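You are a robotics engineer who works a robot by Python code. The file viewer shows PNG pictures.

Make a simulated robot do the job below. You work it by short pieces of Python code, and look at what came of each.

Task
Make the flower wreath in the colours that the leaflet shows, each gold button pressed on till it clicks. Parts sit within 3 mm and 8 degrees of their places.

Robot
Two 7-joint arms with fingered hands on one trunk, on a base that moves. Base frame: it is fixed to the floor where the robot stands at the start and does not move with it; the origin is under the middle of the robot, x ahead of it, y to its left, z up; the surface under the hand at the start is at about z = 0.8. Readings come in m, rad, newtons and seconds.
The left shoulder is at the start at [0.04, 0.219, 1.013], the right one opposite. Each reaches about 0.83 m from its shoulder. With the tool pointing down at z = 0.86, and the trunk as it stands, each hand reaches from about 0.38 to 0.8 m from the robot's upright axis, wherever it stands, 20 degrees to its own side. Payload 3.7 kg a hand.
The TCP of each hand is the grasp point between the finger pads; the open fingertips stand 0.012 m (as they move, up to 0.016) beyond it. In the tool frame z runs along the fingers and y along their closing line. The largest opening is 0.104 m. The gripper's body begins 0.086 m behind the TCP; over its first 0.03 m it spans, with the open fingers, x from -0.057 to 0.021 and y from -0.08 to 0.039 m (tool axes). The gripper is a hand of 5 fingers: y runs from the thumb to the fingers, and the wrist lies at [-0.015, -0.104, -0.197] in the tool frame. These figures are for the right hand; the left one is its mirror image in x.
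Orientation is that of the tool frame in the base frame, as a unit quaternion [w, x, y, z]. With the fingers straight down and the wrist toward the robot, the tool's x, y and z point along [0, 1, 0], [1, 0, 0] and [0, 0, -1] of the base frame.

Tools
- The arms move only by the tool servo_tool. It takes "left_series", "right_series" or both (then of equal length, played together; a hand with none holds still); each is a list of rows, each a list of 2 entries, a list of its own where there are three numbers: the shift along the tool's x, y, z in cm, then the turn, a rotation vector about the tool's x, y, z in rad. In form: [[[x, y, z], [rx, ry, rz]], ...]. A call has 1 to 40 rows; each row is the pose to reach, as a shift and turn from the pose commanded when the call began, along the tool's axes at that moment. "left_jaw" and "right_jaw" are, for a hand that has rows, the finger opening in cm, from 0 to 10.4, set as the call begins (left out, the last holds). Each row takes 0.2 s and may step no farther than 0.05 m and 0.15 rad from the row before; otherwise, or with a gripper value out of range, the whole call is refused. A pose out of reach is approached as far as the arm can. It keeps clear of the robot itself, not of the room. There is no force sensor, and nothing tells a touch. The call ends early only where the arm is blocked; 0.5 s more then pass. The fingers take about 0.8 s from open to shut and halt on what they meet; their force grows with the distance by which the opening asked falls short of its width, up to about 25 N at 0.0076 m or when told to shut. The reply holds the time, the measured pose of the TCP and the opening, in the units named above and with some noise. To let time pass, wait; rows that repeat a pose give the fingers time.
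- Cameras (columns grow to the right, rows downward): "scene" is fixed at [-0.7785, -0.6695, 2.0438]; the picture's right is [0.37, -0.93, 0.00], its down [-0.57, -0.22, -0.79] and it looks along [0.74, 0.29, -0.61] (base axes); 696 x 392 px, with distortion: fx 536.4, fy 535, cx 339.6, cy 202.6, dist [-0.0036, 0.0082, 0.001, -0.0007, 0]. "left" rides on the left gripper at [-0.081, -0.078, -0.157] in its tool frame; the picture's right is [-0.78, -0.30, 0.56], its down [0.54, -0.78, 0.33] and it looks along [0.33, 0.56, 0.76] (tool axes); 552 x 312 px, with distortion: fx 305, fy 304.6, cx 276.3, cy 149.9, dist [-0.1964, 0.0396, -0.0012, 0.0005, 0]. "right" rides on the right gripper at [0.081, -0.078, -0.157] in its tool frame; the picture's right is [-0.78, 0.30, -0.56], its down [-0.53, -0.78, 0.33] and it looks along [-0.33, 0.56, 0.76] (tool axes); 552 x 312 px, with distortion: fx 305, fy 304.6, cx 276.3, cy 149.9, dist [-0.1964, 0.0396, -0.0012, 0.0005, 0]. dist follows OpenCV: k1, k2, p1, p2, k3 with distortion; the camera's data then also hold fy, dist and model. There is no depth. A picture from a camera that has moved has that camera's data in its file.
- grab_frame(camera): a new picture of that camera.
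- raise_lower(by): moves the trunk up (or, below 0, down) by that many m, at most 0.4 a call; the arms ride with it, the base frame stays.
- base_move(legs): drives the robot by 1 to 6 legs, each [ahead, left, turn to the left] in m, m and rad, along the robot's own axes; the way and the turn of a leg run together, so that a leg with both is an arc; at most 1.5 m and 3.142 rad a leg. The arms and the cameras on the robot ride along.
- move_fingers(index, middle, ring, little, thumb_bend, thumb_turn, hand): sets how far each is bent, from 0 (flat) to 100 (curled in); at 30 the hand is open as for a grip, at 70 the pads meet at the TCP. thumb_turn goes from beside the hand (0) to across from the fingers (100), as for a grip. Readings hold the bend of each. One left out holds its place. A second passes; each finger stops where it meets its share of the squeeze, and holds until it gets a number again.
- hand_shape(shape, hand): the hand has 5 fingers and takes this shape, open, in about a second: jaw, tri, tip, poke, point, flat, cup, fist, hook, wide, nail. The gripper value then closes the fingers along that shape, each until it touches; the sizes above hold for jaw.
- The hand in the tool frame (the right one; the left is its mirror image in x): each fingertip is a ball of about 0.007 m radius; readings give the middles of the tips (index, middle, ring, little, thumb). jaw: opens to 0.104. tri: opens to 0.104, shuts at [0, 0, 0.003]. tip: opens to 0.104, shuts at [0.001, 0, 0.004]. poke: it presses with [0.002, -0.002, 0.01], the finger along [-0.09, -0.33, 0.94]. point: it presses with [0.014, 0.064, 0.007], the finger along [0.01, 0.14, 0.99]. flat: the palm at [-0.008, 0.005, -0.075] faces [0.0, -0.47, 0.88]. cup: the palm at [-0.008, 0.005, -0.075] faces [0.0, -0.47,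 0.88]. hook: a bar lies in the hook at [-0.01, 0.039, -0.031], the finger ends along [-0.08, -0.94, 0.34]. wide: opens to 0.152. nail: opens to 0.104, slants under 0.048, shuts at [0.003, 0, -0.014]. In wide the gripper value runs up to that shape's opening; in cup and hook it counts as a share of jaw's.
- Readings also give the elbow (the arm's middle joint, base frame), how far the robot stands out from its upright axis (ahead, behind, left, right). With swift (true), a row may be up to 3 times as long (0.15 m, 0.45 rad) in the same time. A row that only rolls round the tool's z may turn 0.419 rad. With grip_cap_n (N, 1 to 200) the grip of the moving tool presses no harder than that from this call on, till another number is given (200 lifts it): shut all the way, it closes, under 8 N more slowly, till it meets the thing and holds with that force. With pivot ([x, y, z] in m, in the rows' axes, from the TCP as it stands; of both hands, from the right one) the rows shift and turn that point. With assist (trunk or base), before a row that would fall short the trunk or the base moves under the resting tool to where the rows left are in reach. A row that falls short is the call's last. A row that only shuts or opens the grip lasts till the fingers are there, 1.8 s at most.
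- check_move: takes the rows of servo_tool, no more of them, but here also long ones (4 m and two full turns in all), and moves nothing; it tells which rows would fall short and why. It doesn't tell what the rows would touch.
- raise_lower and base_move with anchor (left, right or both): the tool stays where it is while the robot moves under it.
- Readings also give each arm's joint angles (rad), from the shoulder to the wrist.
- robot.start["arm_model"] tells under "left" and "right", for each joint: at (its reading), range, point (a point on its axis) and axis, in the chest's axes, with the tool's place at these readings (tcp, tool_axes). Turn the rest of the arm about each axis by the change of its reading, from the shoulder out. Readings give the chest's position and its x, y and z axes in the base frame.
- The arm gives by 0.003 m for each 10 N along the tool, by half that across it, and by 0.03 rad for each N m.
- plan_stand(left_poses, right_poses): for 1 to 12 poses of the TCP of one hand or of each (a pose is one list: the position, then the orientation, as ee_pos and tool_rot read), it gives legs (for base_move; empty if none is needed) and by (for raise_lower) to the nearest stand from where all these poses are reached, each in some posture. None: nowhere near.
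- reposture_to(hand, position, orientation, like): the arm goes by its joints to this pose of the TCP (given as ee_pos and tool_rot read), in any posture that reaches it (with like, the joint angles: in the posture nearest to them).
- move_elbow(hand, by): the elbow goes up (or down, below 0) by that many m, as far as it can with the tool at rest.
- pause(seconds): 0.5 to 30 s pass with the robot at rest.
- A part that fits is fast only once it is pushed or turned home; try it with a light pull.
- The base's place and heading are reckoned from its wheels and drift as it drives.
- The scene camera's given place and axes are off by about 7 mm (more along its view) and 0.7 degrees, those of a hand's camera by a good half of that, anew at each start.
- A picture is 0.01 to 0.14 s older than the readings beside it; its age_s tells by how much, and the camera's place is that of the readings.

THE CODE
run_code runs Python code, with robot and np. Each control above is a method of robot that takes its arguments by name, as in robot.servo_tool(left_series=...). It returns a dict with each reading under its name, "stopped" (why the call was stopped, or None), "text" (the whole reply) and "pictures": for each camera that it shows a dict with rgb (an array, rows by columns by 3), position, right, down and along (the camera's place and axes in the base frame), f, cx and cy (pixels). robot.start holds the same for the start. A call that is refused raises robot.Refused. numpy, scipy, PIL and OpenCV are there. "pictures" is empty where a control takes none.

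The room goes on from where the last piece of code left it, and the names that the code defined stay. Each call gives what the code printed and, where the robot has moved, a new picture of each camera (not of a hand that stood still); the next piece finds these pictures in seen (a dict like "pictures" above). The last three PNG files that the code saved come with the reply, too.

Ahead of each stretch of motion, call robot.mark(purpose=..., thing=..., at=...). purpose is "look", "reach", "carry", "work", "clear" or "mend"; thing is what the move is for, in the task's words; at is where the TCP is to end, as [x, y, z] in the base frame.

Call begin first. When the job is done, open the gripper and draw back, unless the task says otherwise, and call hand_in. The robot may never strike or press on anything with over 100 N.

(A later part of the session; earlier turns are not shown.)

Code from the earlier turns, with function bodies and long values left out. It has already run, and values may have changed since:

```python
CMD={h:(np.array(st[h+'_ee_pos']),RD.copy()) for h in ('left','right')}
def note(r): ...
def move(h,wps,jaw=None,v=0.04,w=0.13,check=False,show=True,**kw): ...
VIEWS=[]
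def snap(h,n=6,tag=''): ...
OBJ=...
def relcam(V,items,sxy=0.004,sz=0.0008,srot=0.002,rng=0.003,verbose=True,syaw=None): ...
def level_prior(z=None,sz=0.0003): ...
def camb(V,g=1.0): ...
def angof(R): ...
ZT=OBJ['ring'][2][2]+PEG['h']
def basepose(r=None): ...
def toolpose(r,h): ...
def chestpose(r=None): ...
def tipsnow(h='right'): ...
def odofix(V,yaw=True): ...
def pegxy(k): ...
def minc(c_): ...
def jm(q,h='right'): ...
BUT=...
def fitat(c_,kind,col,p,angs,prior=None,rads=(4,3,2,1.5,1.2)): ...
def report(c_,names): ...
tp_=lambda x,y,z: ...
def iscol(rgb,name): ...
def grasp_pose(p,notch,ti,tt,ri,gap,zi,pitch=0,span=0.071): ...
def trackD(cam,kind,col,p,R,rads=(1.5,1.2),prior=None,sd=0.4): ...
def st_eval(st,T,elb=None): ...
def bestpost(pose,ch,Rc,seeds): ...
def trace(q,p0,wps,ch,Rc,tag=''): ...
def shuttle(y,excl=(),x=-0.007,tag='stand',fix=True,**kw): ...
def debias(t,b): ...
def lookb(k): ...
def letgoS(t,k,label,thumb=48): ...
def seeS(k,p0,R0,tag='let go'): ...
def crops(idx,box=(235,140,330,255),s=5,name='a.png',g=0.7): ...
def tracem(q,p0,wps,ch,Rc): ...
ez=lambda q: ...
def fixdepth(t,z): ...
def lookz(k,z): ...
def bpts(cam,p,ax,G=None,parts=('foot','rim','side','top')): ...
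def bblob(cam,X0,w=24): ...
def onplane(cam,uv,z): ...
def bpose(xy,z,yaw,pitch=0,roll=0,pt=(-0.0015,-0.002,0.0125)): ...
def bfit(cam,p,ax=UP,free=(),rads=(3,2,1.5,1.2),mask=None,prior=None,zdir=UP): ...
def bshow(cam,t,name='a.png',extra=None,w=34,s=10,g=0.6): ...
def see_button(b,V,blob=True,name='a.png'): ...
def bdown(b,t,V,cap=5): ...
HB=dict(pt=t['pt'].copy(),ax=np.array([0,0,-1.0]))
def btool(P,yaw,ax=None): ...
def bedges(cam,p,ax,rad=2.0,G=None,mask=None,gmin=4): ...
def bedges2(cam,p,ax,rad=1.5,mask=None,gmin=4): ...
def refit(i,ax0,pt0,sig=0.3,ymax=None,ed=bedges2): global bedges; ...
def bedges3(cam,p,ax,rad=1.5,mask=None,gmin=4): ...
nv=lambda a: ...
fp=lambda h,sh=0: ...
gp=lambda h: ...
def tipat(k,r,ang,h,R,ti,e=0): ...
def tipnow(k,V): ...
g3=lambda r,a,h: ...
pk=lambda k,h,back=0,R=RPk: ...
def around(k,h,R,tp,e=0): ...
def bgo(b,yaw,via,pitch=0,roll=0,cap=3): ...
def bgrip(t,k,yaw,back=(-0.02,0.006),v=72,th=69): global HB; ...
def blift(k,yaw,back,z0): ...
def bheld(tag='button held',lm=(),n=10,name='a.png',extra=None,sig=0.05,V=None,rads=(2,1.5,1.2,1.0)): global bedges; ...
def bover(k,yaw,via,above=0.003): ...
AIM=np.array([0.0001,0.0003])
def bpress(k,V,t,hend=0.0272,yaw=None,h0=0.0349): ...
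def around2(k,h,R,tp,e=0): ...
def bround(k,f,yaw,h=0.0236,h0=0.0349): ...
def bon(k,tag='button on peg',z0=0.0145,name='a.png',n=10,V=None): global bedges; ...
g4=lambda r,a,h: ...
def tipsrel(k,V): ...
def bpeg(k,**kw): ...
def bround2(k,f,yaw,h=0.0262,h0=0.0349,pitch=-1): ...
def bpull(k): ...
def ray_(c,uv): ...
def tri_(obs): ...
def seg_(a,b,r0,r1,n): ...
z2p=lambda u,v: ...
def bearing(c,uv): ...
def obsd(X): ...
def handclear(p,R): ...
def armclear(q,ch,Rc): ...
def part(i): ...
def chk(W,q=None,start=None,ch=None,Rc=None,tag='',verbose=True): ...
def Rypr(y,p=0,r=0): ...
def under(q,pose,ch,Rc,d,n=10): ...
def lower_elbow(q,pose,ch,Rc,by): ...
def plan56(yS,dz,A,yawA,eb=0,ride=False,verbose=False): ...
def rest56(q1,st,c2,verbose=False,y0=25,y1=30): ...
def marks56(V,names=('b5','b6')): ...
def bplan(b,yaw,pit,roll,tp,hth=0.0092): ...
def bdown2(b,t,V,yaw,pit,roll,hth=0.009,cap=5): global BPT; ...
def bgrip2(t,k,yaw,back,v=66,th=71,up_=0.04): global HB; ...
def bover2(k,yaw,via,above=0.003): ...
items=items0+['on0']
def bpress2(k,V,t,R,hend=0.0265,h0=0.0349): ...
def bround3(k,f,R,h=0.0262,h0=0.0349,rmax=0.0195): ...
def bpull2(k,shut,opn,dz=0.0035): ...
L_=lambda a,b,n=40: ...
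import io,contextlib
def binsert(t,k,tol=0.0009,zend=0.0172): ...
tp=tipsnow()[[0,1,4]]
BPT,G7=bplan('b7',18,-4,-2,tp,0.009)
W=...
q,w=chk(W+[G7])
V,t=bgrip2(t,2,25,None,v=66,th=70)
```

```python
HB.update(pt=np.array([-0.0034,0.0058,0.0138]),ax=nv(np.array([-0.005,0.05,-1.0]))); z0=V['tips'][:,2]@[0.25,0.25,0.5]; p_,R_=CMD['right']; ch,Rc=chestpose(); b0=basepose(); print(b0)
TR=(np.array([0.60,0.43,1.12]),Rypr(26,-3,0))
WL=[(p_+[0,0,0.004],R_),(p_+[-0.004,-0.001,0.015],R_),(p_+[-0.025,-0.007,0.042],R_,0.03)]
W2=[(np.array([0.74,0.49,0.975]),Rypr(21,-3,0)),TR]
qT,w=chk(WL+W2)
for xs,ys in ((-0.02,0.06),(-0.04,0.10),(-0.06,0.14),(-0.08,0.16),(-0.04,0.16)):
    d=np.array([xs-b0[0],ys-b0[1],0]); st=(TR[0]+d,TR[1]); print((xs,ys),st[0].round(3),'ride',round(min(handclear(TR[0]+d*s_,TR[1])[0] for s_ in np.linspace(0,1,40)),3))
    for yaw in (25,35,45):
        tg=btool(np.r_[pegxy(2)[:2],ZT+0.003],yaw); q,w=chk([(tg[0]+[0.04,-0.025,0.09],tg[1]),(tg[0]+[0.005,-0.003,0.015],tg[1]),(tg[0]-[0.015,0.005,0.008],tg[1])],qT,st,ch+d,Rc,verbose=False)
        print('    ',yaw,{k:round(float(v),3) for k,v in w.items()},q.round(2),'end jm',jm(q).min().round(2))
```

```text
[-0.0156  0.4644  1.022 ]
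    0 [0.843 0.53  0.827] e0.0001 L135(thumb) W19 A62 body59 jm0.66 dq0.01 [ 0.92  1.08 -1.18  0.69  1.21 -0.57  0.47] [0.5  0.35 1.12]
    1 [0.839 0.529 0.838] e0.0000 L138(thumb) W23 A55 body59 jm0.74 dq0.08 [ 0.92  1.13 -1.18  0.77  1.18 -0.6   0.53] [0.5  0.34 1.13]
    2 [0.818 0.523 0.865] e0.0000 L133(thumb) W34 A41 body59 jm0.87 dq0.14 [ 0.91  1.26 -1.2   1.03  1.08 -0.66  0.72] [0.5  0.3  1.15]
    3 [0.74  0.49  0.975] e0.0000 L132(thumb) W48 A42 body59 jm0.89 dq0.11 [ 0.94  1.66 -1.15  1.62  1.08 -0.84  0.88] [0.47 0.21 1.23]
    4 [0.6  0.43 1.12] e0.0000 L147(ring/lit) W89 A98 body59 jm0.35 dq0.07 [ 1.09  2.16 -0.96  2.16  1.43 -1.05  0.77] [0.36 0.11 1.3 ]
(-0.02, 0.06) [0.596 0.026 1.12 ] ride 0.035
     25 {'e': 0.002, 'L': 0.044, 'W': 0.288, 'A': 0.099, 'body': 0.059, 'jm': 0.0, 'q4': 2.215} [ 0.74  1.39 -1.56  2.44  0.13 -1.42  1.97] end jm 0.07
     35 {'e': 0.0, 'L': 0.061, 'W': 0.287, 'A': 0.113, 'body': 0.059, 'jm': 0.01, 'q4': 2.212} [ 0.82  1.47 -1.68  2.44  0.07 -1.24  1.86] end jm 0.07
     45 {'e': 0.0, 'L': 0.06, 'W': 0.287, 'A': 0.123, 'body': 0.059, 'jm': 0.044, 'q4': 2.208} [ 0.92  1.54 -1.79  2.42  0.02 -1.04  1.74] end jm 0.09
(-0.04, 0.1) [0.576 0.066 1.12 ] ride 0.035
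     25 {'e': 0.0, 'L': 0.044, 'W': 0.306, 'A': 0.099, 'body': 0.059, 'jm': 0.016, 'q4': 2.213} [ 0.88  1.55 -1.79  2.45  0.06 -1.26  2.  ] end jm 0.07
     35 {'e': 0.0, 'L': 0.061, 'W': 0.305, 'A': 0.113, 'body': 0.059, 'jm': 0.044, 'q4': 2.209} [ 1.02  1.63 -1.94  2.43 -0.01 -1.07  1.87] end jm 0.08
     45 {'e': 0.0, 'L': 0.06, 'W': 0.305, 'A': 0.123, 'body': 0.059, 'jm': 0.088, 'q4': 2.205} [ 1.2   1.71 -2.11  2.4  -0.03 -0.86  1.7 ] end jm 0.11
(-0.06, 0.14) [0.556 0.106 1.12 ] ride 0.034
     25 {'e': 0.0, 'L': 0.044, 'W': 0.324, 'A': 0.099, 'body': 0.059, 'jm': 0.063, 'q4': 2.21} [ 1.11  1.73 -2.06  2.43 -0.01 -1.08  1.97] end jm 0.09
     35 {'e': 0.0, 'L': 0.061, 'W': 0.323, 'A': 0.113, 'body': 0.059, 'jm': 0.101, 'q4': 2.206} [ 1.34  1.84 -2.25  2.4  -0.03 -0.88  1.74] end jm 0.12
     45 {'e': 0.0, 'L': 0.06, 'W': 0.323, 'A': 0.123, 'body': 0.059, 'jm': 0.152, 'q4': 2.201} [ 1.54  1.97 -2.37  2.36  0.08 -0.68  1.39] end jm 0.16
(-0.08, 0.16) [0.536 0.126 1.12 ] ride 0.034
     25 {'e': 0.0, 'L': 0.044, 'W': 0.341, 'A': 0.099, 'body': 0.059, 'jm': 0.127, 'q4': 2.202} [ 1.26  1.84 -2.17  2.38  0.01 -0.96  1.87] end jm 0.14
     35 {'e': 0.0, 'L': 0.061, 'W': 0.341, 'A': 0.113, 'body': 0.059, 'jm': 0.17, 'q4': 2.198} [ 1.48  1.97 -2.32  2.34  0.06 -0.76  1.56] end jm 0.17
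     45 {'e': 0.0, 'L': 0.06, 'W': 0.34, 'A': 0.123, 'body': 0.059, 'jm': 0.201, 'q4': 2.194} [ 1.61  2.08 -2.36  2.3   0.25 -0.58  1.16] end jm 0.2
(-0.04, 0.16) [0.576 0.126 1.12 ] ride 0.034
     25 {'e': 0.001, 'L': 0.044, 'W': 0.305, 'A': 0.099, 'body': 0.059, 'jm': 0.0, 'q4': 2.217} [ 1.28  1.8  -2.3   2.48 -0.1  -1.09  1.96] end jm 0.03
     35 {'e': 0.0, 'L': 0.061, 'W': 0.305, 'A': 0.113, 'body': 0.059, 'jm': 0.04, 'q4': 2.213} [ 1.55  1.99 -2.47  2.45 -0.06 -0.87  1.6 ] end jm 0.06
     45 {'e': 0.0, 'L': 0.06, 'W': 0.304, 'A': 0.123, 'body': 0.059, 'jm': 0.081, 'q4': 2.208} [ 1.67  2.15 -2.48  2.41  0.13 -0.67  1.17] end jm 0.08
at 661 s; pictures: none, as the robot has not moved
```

```python
robot.mark(purpose='carry',thing='gold button',at=btool(np.r_[pegxy(2)[:2],ZT+0.003],32)[0].tolist())
r=move('right',WL,show=False); tp=tipsnow()[[0,1,4]]; HB['pt'][2]+=0.4*(tp[:,2]@[0.25,0.25,0.5]-z0)
V,t=bheld(rads=(2,1.5,1.2,1.0),sig=0.03); print(V['tips'].round(4).tolist()); crops([V['id']-2,V['id']-1,V['id']],box=(248,172,298,222),s=9,name='b.png',g=0.6)
```

```text
in tool [-3.81  5.96 13.79] axis [-0.014  0.069 -0.998] world [0.026 0.005] rms 0.39 15 | tips r [14.4 13.  14.6] h [8.9 9.  9.3] [62.0, 61.0, 100.0, 100.0, 72.0, 100.0] t 662.2
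[[0.0071, 0.0159, 0.0054], [-0.0113, 0.0172, 0.0056], [0.001, -0.0071, 0.0035]]
at 662 s; pictures: scene, right, a.png, b.png
```

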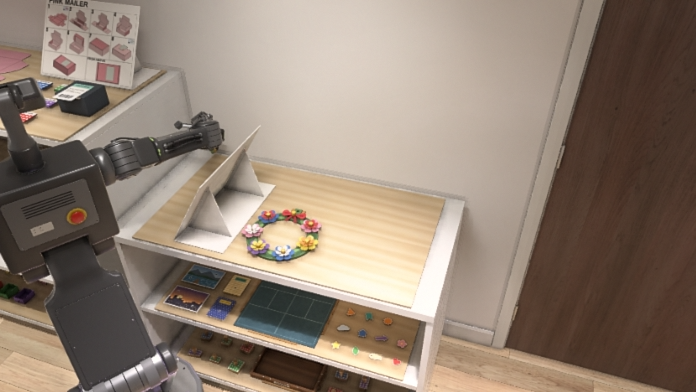

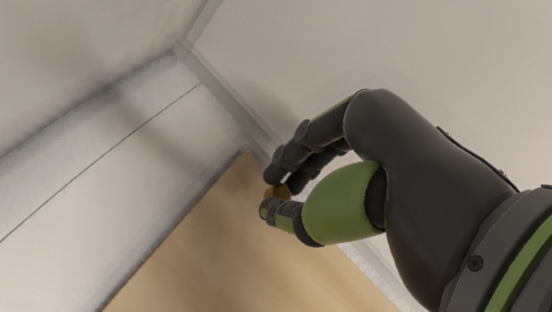

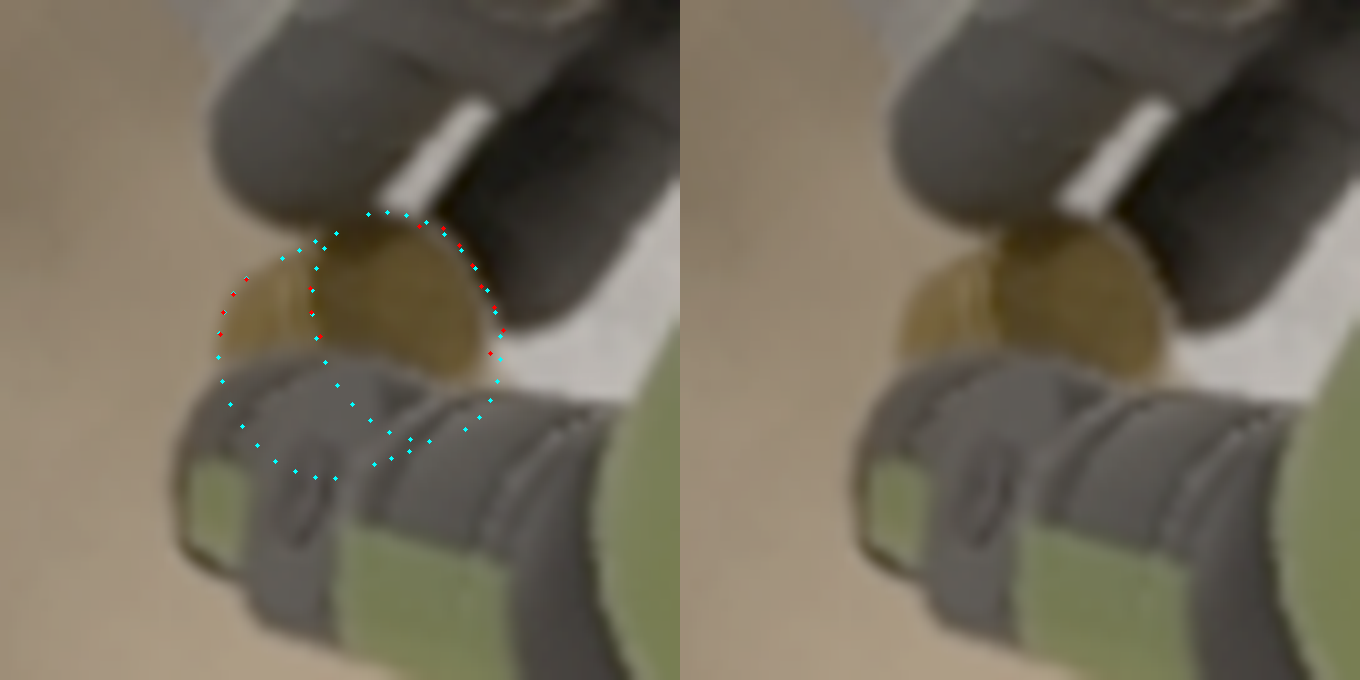

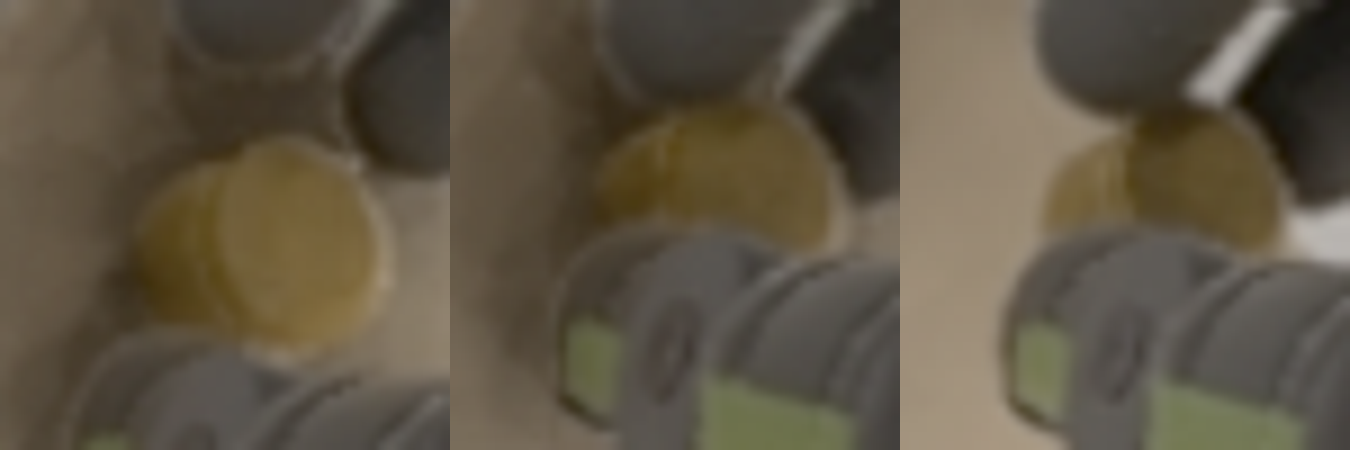

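```python
HB.update(pt=t['pt'],ax=t['axt'])
r=move('right',W2); V,t=bheld(name=None,sig=0.02); print(V['tips'].round(4).tolist())
assert t is not None and np.linalg.norm(t['pt']-HB['pt'])<0.0015 and toolpose(r,'right')[0][2]>1.116
V=shuttle(0.135,x=-0.09,tag='stand P2'); relcam(V,items,sxy=0.02,syaw=0.01,rng=0.02); print(basepose())
```

```text
t 665.3 stopped None base [-0.0156, 0.4644, 1.022] chest [-0.0129, 0.4644, 1.2164]
  right [0.59926803 0.42999416 1.1198    ] err mm [-0.7 -0.  -0.2] rot err [-0.004  0.002 -0.003] w 0.0085 elbow [0.3608, 0.1248, 1.2925] q [1.143, 2.14, -0.986, 2.171, 1.41, -1.091, 0.78]
  in tool [-3.71  6.34 13.78] axis [-0.022  0.077 -0.997] world [ 0.034 -0.006] rms 0.38 15 | tips r [13.9 12.8 15.5] h [8.2 8.7 8.8] [62.0, 61.0, 100.0, 100.0, 72.0, 100.0] t 665.3
[[0.0072, 0.0154, 0.006], [-0.0107, 0.0178, 0.0061], [0.0008, -0.0077, 0.0038]]
t 668.0 stopped None base [-0.0853, 0.1357, 1.021] chest [-0.086, 0.1327, 1.2169]
  right [0.5244993  0.09469645 1.1205    ] err mm [-5.8 -6.   0.5] rot err [ 0.001 -0.001 -0.004] w 0.0085 elbow [0.2858, -0.2087, 1.2908] q [1.147, 2.145, -0.99, 2.175, 1.408, -1.086, 0.782]
right rebase n 9 res 0.0003 vs CMD [-6.4 -4.9  0.1] [-0.0005 -0.0015 -0.0057] vs measured [-0.6  1.1 -0.4] [-0.0018 -0.0004 -0.0014]
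  landmarks [('ring', 60), ('on1', 65), ('on2', 66), ('on3', 15), ('on6', 30), ('sm6', 28), ('sm1', 66), ('sm2', 66), ('on0', 66)] rms 0.24 d [-1.1  6.3 -0.9  0.4  0.6 -5.2]
[-0.0853  0.1357  1.021 ]
at 668 s; pictures: scene, right, left
```

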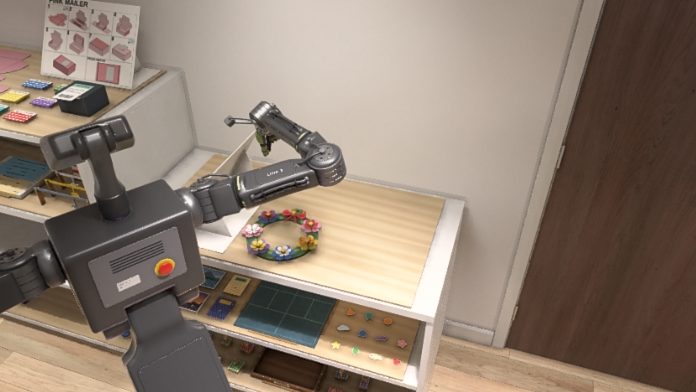

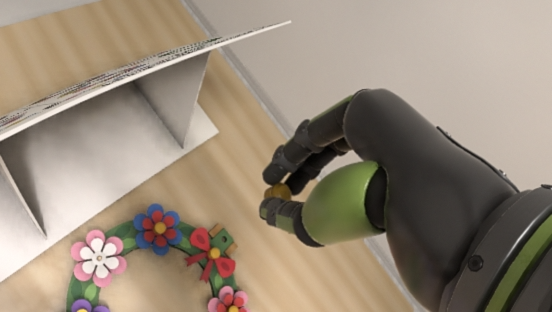

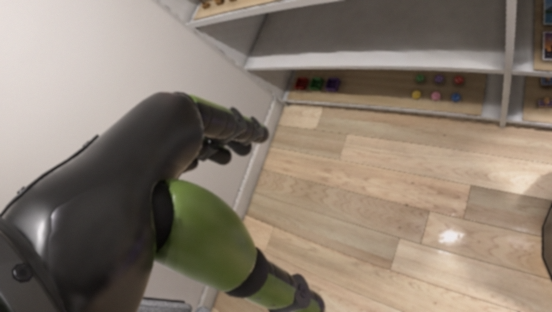

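```python
odofix(V,yaw=False)
_,t=bheld(name=None,sig=0.02); assert t is not None and np.linalg.norm(t['pt']-HB['pt'])<0.0015
HB.update(pt=np.array([-0.00375,0.0062,0.0138]),ax=nv(np.array([-0.018,0.072,-1.0])))
tg=btool(np.r_[pegxy(2)[:2],ZT+0.003],33)
W=[(tg[0]+[0.035,-0.022,0.10],tg[1]),(tg[0]+[0.010,-0.006,0.035],tg[1],0.04),(tg[0]+[0.002,-0.001,0.010],tg[1],0.025),(tg[0],tg[1],0.008)]
q,w=chk(W+[(tg[0]-[0.015,0.005,0.008],tg[1])]); assert w['e']<0.001 and w['L']>0.025
r=move('right',W); V,t=bpeg(2)
```

```text
ODO [-0.0008 -0.0041  0.    ] -0.234
  in tool [-3.7   6.29 13.79] axis [-0.007  0.063 -0.998] world [ 0.011 -0.002] rms 0.32 16 | tips r [14.2 12.8 14.6] h [9.3 9.4 9.1] [62.0, 61.0, 100.0, 100.0, 72.0, 100.0] t 668.0
    0 [0.477 0.119 0.955] e0.0000 L78(cam) W354 A124 body59 jm0.17 dq0.11 [ 1.17  2.06 -1.63  2.34  0.66 -0.74  1.21] [ 0.3  -0.21  1.27]
    1 [0.452 0.135 0.89 ] e0.0000 L58(cam) W405 A109 body59 jm0.16 dq0.20 [ 1.25  1.9  -1.94  2.34  0.27 -0.8   1.53] [ 0.34 -0.19  1.24]
    2 [0.444 0.14  0.865] e0.0000 L61(cam) W421 A109 body59 jm0.19 dq0.07 [ 1.26  1.82 -2.05  2.31  0.13 -0.83  1.66] [ 0.35 -0.17  1.23]
    3 [0.442 0.141 0.855] e0.0000 L67(cam) W426 A112 body59 jm0.21 dq0.03 [ 1.26  1.8  -2.08  2.29  0.09 -0.83  1.71] [ 0.36 -0.16  1.22]
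    4 [0.427 0.136 0.847] e0.0000 L61(idx/mid) W442 A118 body59 jm0.19 dq0.09 [ 1.26  1.79 -2.14  2.32 -0.   -0.87  1.78] [ 0.36 -0.16  1.22]
t 670.7 stopped None base [-0.0852, 0.1357, 1.021] chest [-0.0851, 0.1336, 1.2148]
  right [0.44188668 0.14050276 0.8552    ] err mm [-0.2 -0.2  0.6] rot err [-0.002 -0.002 -0.   ] w 0.0086 elbow [0.3574, -0.1601, 1.2253] q [1.241, 1.805, -2.059, 2.304, 0.086, -0.836, 1.709]
  landmarks [('ring', 19), ('on2', 31), ('on3', 24), ('sm3', 17), ('sm1', 14), ('sm2', 63)] rms 0.31 d [ 0.4  0.6 -0.5  0.6 -1.  -2.1]
  in tool [-3.65  6.58 13.79] axis [-0.031  0.085 -0.996] world [ 0.017 -0.003] rms 0.44 15 | tips r [12.8 13.2 15.4] h [8.3 9.6 9.1] [62.0, 61.0, 100.0, 100.0, 72.0, 100.0] t 670.7
  foot-peg [ 0.47  0.63 23.18] rigid [ 0.21  0.34 23.15] tool-CMD [ 0.19  0.37 -0.46]
at 671 s; pictures: scene, right, a.png
```

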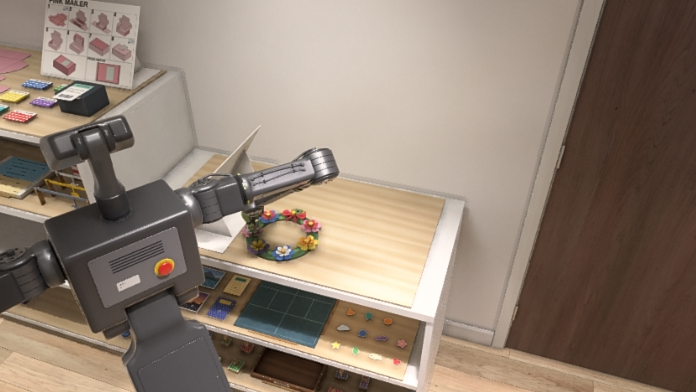

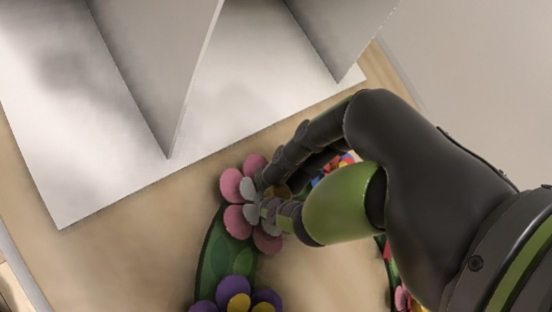

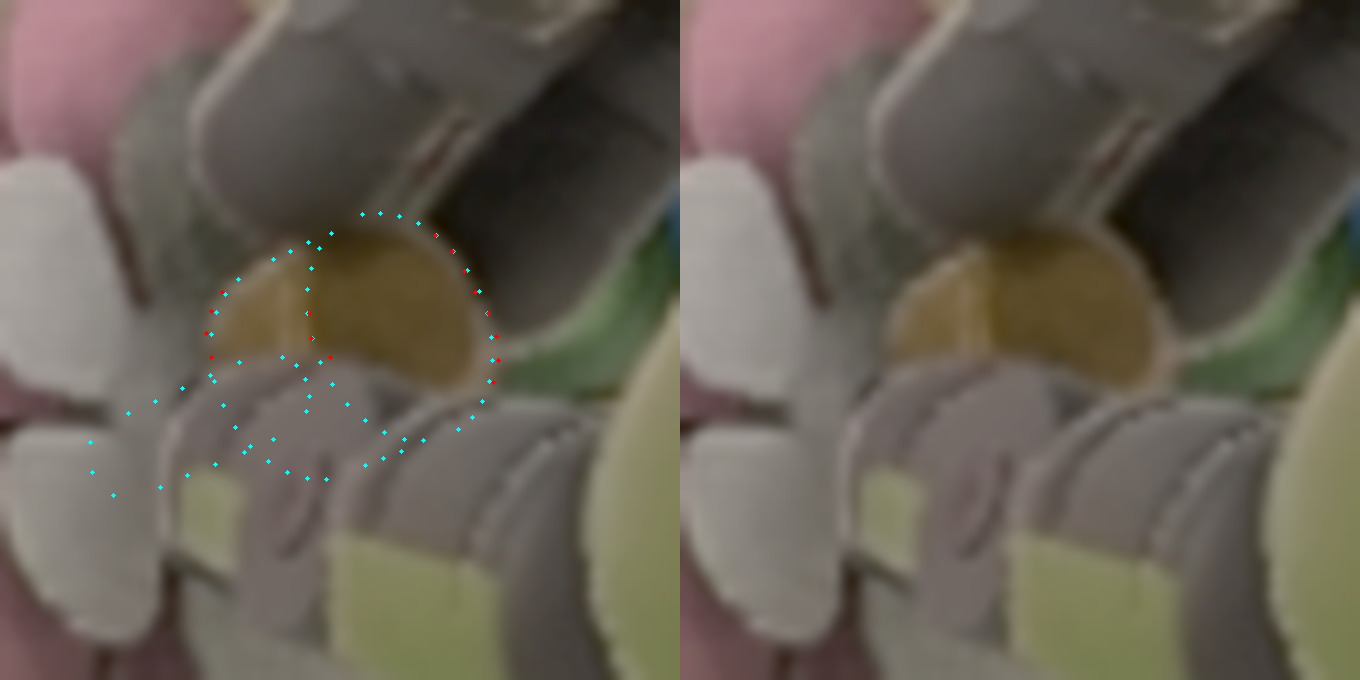

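```python
HB.update(pt=np.array([-0.0037,0.0064,0.0138]))
V,t=binsert(t,2)
```

```text
landmarks [('ring', 21), ('on2', 30), ('on3', 24), ('sm3', 17), ('sm1', 14), ('sm2', 55)] rms 0.33 d [-0.7  0.4 -0.3  0.6 -0.7 -2.1]
  in tool [-3.62  6.56 13.79] axis [-0.032  0.087 -0.996] world [ 0.019 -0.002] rms 0.43 14 | tips r [13.3 13.3 15.2] h [9.3 9.6 9. ] [62.0, 61.0, 100.0, 100.0, 72.0, 100.0] t 672.3
  foot-peg [-0.59  0.9  21.98] rigid [-0.68  0.75 21.96] tool-CMD [-0.64  0.78 -0.  ]
  landmarks [('ring', 18), ('on2', 27), ('on3', 24), ('sm3', 17), ('sm2', 47)] rms 0.33 d [-0.1  0.8 -0.6  0.7 -0.2 -2.3]
  in tool [-3.96  6.47 13.8 ] axis [-0.023  0.074 -0.997] world [ 0.004 -0.002] rms 0.35 15 | tips r [14.1 13.3 15.2] h [9.3 9.4 9.3] [62.0, 61.0, 100.0, 100.0, 72.0, 100.0] t 673.1
  foot-peg [ 0.97 -0.17 16.28] rigid [ 0.77  0.01 16.26] tool-CMD [ 0.47  0.25 -0.94]
ENTERED
at 673 s; pictures: scene, right, a.png
```

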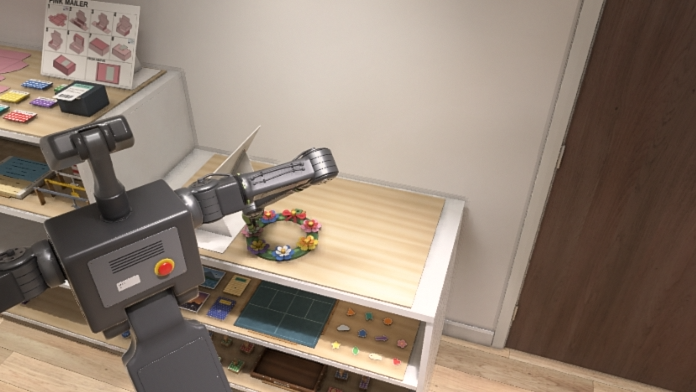

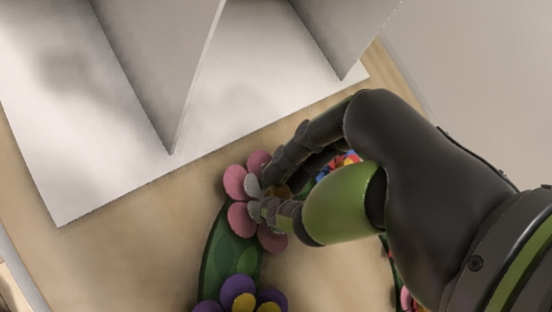

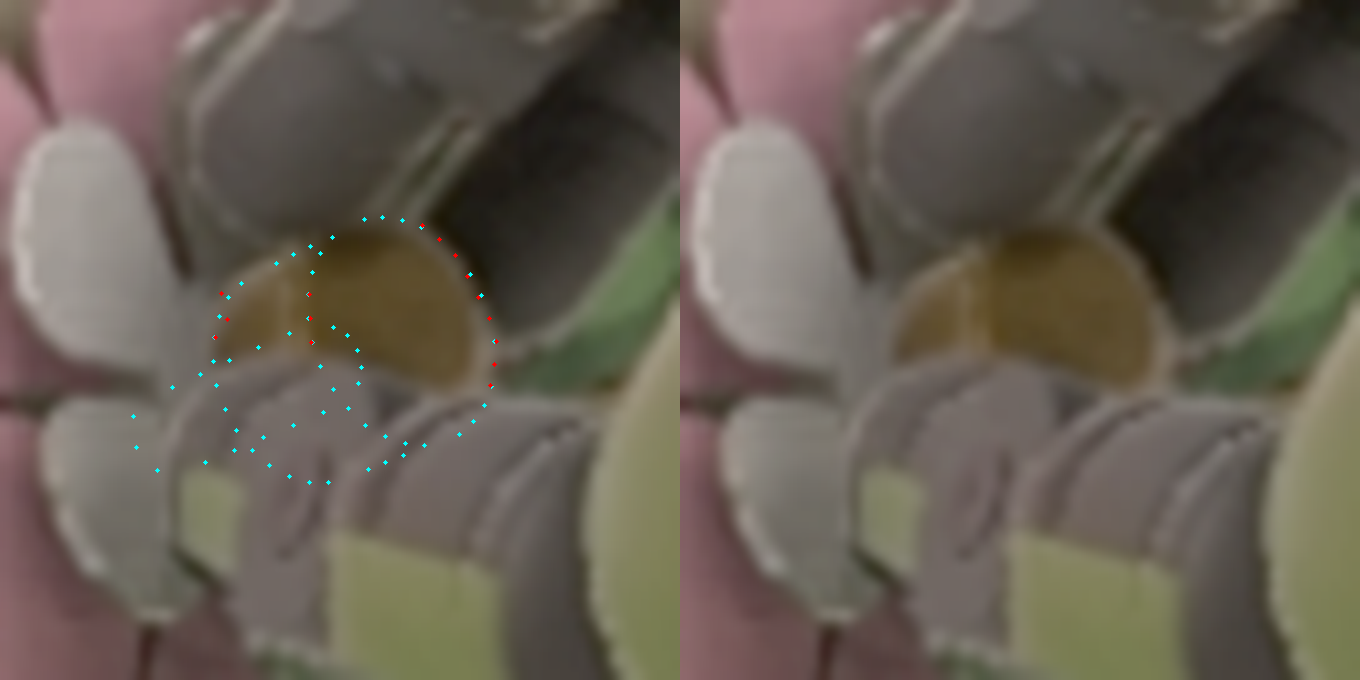

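```python
r=note(robot.move_fingers(hand='right',index=60,middle=60,thumb_bend=68)); print(r['right_bend'],tipsnow()[[0,1,4]].round(4).tolist())
V,t=bon(2,z0=0.0150); report(camb(V),['on2','sm2'])
```

```text
[61.0, 60.0, 100.0, 100.0, 66.0, 100.0] [[0.0066, 0.0181, 0.0051], [-0.0111, 0.0196, 0.0055], [-0.0017, -0.0148, 0.0039]]
  button on 2 [ 0.12  0.38 13.57] rms 0.35 15 tips r [15.5 16.3 18.4] z [24.6 24.6 24.7] tool-CMD [ 0.6 -0.1 -1.9]
  on2 [-0.6  0.3  6.3] ang 2.7 was 3.3 rms 0.23 30
  sm2 [ 0.4  0.7 12.3] ang 2.1 was 3.0 rms 0.4 28
at 675 s; pictures: scene, right, a.png
```

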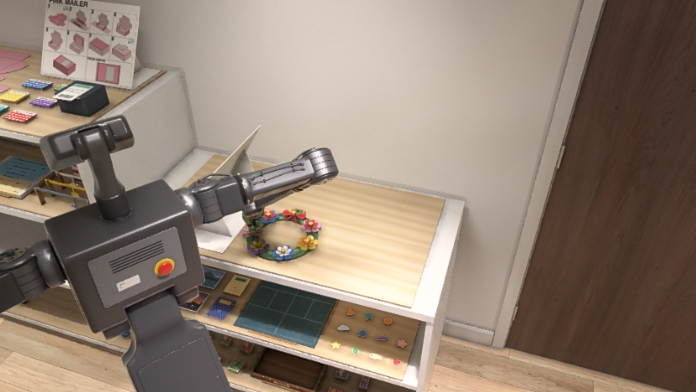

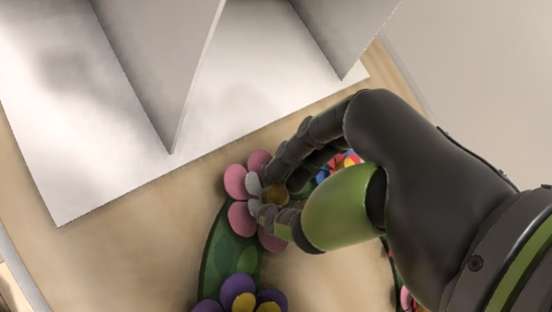

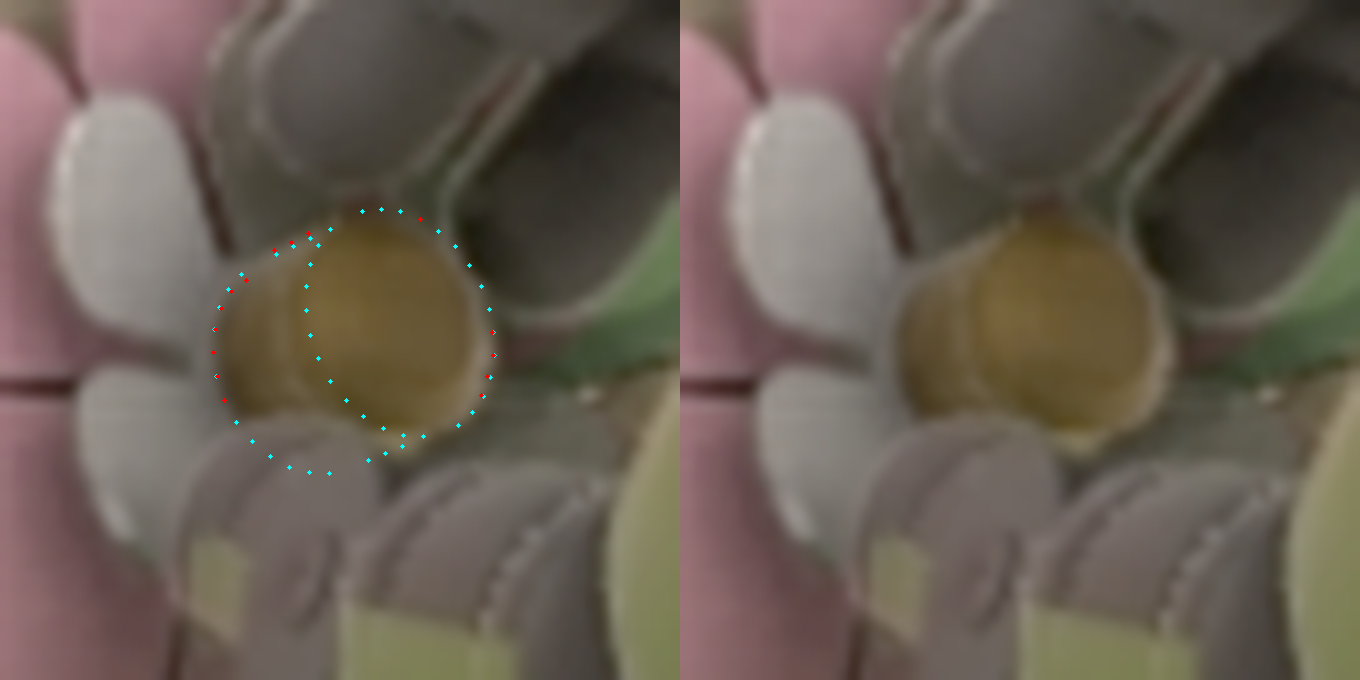

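```python
V,t,fpr=bpress2(2,V,t,Rypr(31,1.5,0),hend=0.0265); report(camb(V),['on2','sm2']); print((V['d']*1000).round(1))
```

```text
{'e': 0.0, 'L': 0.058, 'W': 0.423, 'A': 0.108, 'body': 0.059, 'jm': 0.202, 'q4': 2.285}
   [62.0, 60.0, 100.0, 100.0, 68.0, 100.0] [0.0052, 0.0175, 0.0038] None
  button on 2 [ 0.12  0.51 13.52] rms 0.32 18 tips r [ 1.6 15.8 29.9] z [33.2 33.2 34.8] tool-CMD [-0.4  0.2  6. ]
  on2 [-0.2  0.4  6.3] ang 2.7 was 3.3 rms 0.26 35
  sm2 [-0.   0.6 12.4] ang -17.9 was 3.0 rms 0.28 55
[-0.7 -1.2  0.3 -0.6 -1.   2.3]
at 677 s; pictures: scene, right, a.png
```

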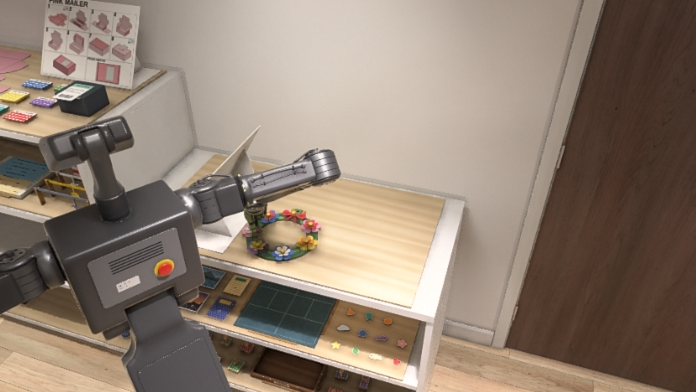

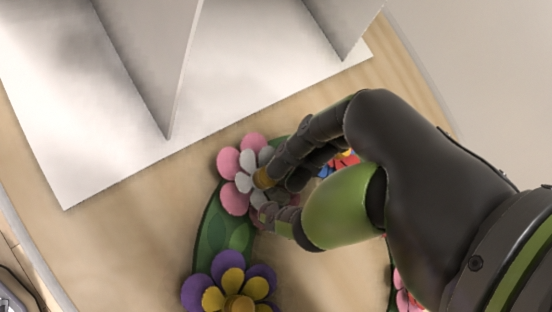

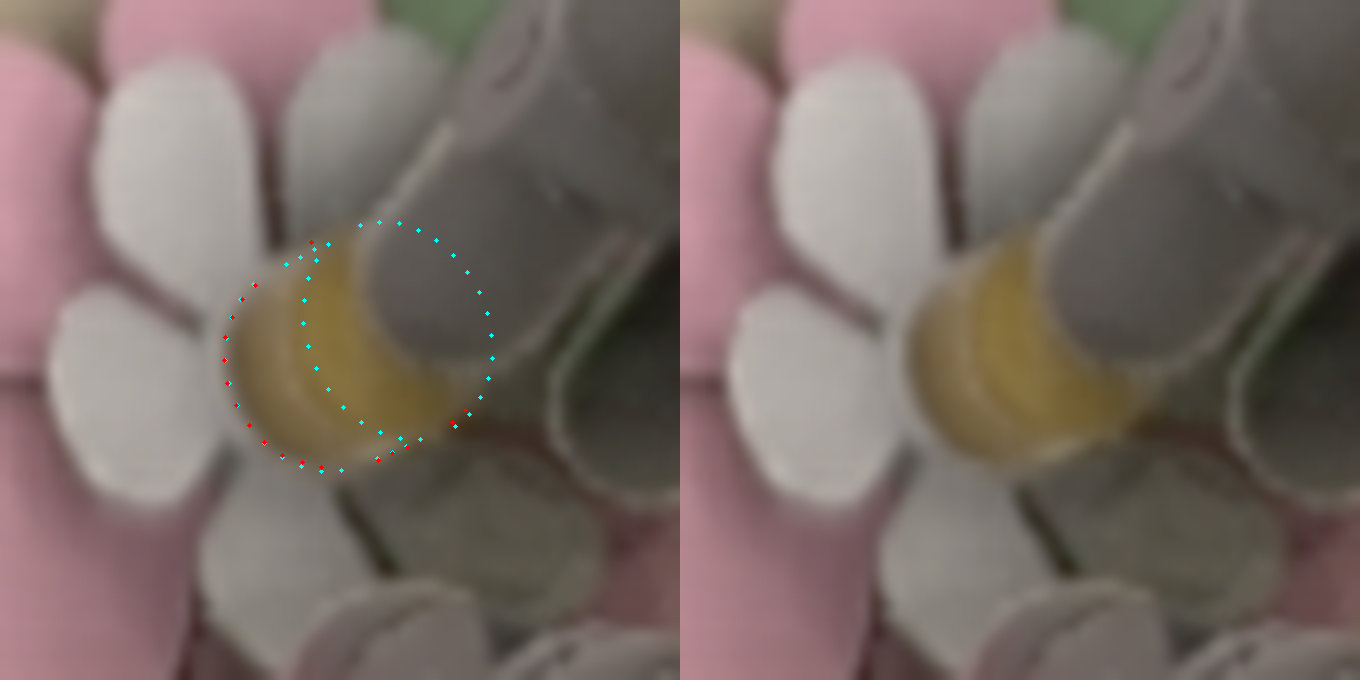

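```python
OBJ['sm2'][2][3]=np.radians(-17.9); OBJ['on2'][2][3]=np.radians(2.8)
V,t=bround3(2,fpr,Rypr(31,-2.5,0),h=0.0263,rmax=0.018); report(camb(V),['on2','sm2']); print((V['d']*1000).round(1))
```

```text
button on 2 [ 0.1   0.29 13.93] rms 0.27 29 tips r [ 0.4 16.6 31. ] z [37.7 38.8 40.7] tool-CMD [-0.7 -0.9 -0.6]
  radii 15.8 17.0 [59.0, 60.0, 100.0, 100.0, 68.0, 100.0] [[0.0058, 0.0209, 0.0058], [-0.0111, 0.0199, 0.0048], [-0.0002, -0.0097, 0.0036]]
CHECK HEIGHT
  on2 [-0.2  0.3  6.3] ang 2.9 was 2.8 rms 0.21 35
  sm2 [ 0.2  0.4 12.4] ang -17.6 was -17.9 rms 0.31 62
[-0.8 -0.8 -0.4 -2.5 -0.5  5.3]
at 678 s; pictures: scene, right, b.png
```

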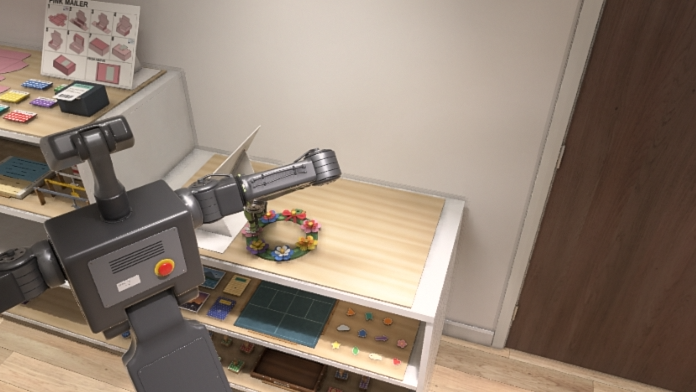

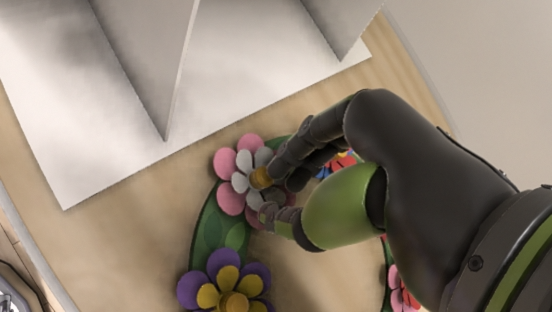

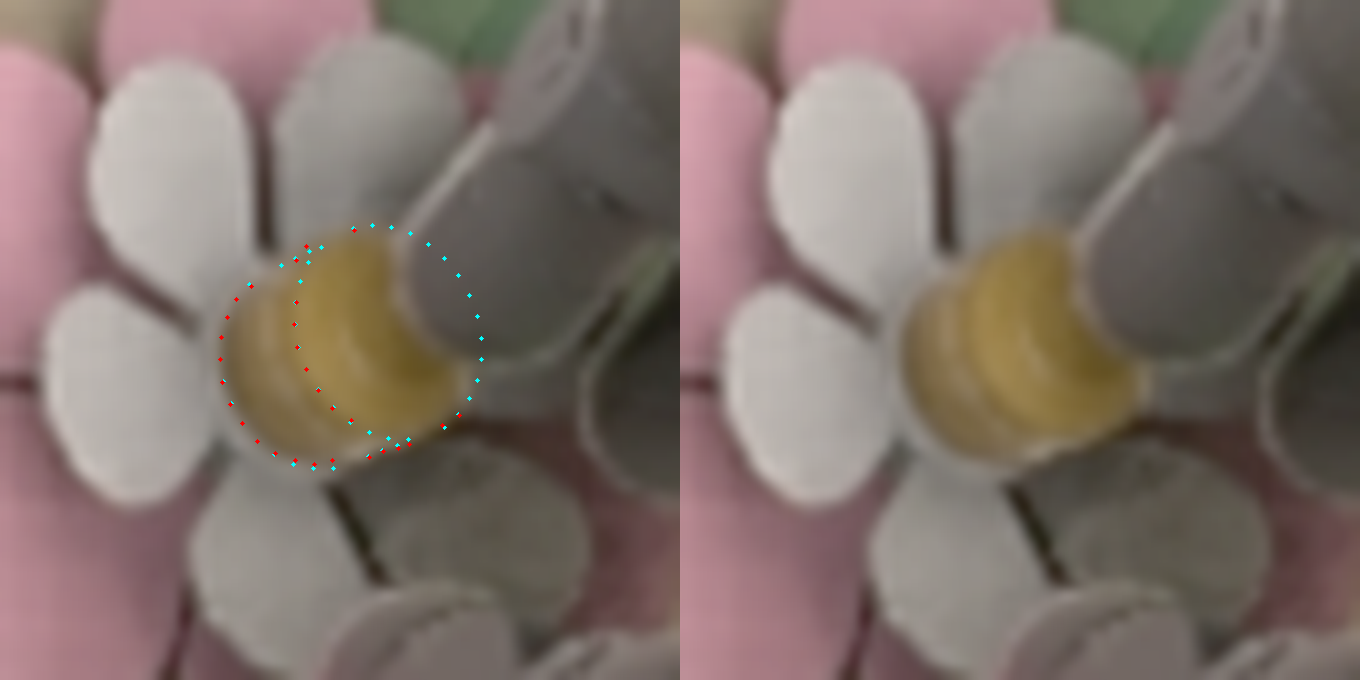

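```python
def brel(k,V,nm,ang=None):
    """button height with the camera shifted so that this flower sits on the peg's axis"""
    c=camb(V); kind,col,p=OBJ[nm][:3]; a0=np.degrees(p[3]) if ang is None else ang
    q_=fitat(c,kind,col,p[:3],(a0-6,a0,a0+6),level_prior(p[2],0.00003)); off=q_['p']-pegxy(k)-np.r_[AIM,0]; V2=dict(V); V2['d']=V['d']-np.r_[off[:2],0,0,0,0]
    with contextlib.redirect_stdout(io.StringIO()): _,t=bon(k,V=V2,z0=0.0138,name=None)
    return None if t is None else (round(t['o'][2]*1000,2),int(t['ok'].sum()),(off*1000).round(2).tolist(),round(angof(q_['R']),1))
n_=len(VIEWS)
for v,a in ((VIEWS[n_-3],2.5),(VIEWS[n_-2],-18),(VIEWS[n_-1],-18)): print(v['tag'],brel(2,v,'sm2',a))
V2=snap('right',16,'again'); V2['tips']=tipsnow()[[0,1,4]]; relcam(V2,items); print(brel(2,V2,'sm2')); _,t=bon(2,V=V2,z0=0.0138,name=None)
for k,tags in ((1,None),(6,None),(5,None)):
    vs=[v for v in VIEWS[385:] if v['tag'] in('button on peg','pressing','after press','after pull','risen') and np.linalg.norm(v['cmd'][0][:2]-pegxy(k)[:2])<0.035]
    print(k,[(v['tag'],brel(k,v,'sm%d'%k)[0]) for v in vs])
```

```text
button on peg (np.float64(13.36), 14, [0.38, 0.43, 12.35], np.float64(2.1))
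pressing (np.float64(13.73), 20, [-0.09, 0.26, 12.35], np.float64(-17.9))
after press (np.float64(13.8), 30, [0.08, 0.13, 12.35], np.float64(-17.6))
  landmarks [('ring', 23), ('on2', 35), ('on3', 36), ('on6', 16), ('sm3', 54), ('sm6', 18), ('sm1', 20), ('sm2', 62)] rms 0.28 d [-0.8 -0.8 -0.4 -2.5 -0.5  5.3]
(np.float64(13.83), 31, [0.09, 0.13, 12.35], np.float64(-17.6))
  button on 2 [ 0.1   0.27 13.95] rms 0.27 31 tips r [ 0.4 16.6 31. ] z [37.7 38.7 40.7] tool-CMD [-0.7 -0.9 -0.6]
1 [('button on peg', np.float64(13.79)), ('pressing', np.float64(13.19)), ('after press', np.float64(13.24)), ('after pull', np.float64(13.31)), ('risen', np.float64(13.23))]
6 [('button on peg', np.float64(14.89)), ('pressing', np.float64(13.22)), ('after press', np.float64(13.23)), ('after pull', np.float64(13.39)), ('risen', np.float64(13.53))]
5 [('button on peg', np.float64(12.97)), ('pressing', np.float64(12.74)), ('after press', np.float64(12.37)), ('after pull', np.float64(13.1)), ('risen', np.float64(12.46))]
at 678 s; pictures: scene
```

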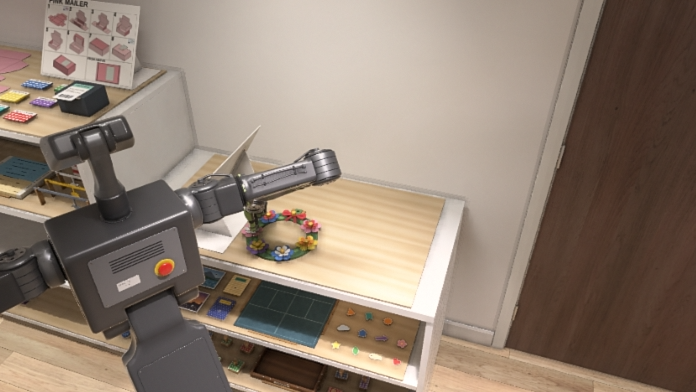

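```python
R=Rypr(31,-2.5,0); tp=V2['tips']; e_=np.array([-0.0005,-0.0004,-0.0005])
(pg,rv,rt)=around2(2,0.0259,R,tp,e_); print(rv,rt)
robot.mark(purpose='work',thing='gold button',at=(pg[0]+[0,0,0.003]).tolist())
r=move('right',[(pg[0]+[0,0,0.0125],R),(pg[0]+[0,0,0.004],R),pg],grip_cap_n=5,show=False)
V,t=bon(2,'round button',z0=0.0138); print(brel(2,V,'sm2')); print((V['d']*1000).round(1))
```

```text
0.015784728723854446 0.017011345924206618
  button on 2 [ 0.13  0.36 13.5 ] rms 0.26 17 tips r [13.6 14.6 18.8] z [27.8 27.8 26.8] tool-CMD [-0.7 -1.9  0.3]
(np.float64(13.65), 17, [-0.11, 0.03, 12.35], np.float64(-18.8))
[-0.8 -1.   0.1 -0.8  0.   3.4]
at 679 s; pictures: scene, right, a.png
```

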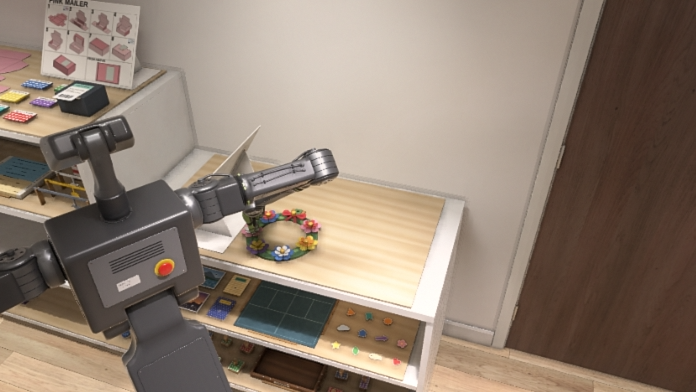

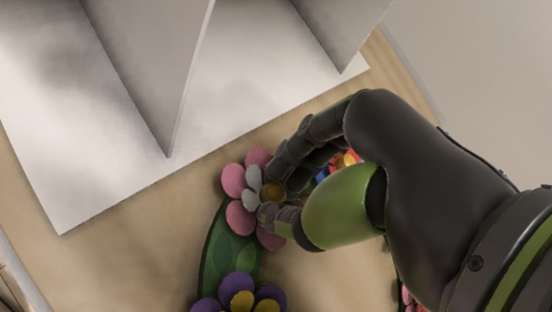

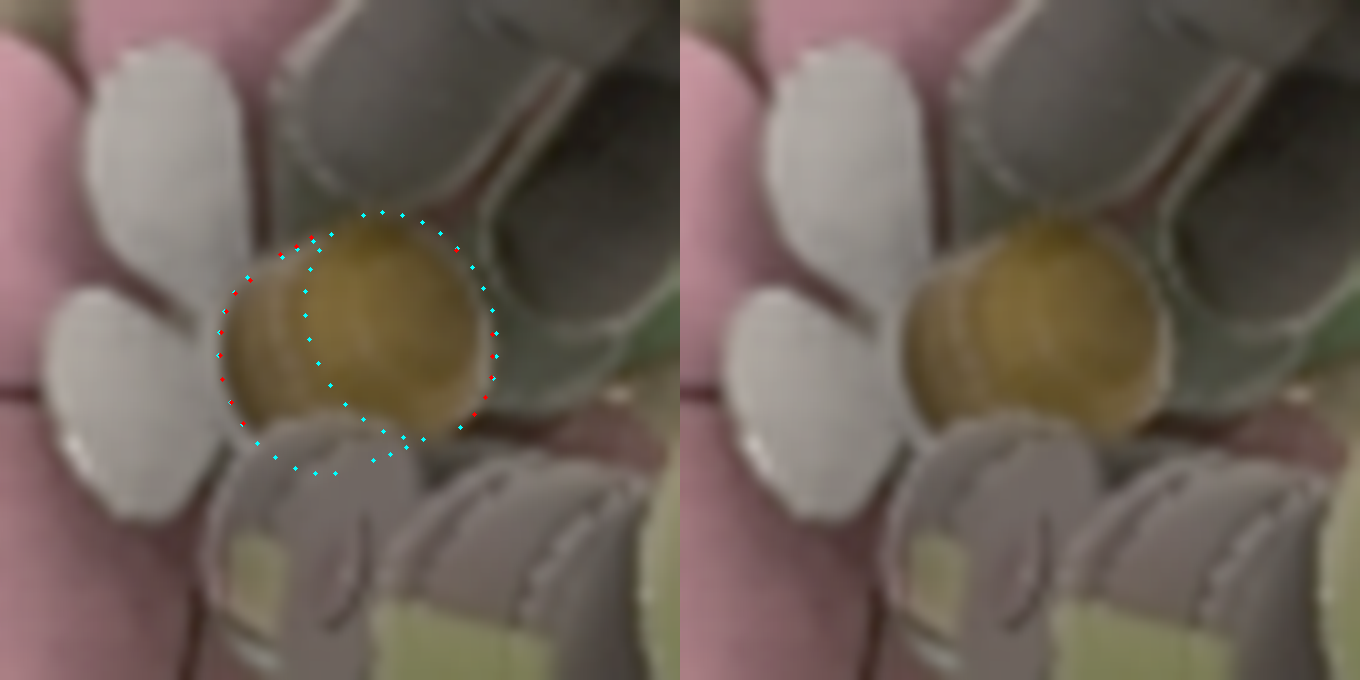

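```python
OBJ['sm2'][2][3]=np.radians(-18.6); p_,R_=CMD['right']
r=move('right',[(p_+[0.0014,0.0012,-0.0005],R_),(p_+[0.0015,0.0013,-0.0018],R_)],show=False)
r=note(robot.move_fingers(hand='right',index=64,middle=64,thumb_bend=71)); V,t=bon(2,'pinch',z0=0.0138,name=None); i0=V['id']; tipsrel(2,V)
p_,R_=CMD['right']; r=move('right',[(p_+[0,0,0.003],R_)],show=False); V,t=bon(2,'pull',z0=0.0138,name=None); tipsrel(2,V)
crops([i0-1,i0,i0+1],box=(240,160,310,235),s=7,name='b.png')
```

```text
not seen
  tips r [12.9 13.1 14.7] ang [ 71.6 356.6 199. ] z [25.3 24.3 25.2] T-CMD [-1.3 -1.2  0.6]
not seen
  tips r [12.2 13.8 13.9] ang [ 77.1 355.5 197. ] z [26.9 25.9 26.9] T-CMD [-0.6 -0.5 -0.7]
at 681 s; pictures: scene, right, a.png, b.png
```

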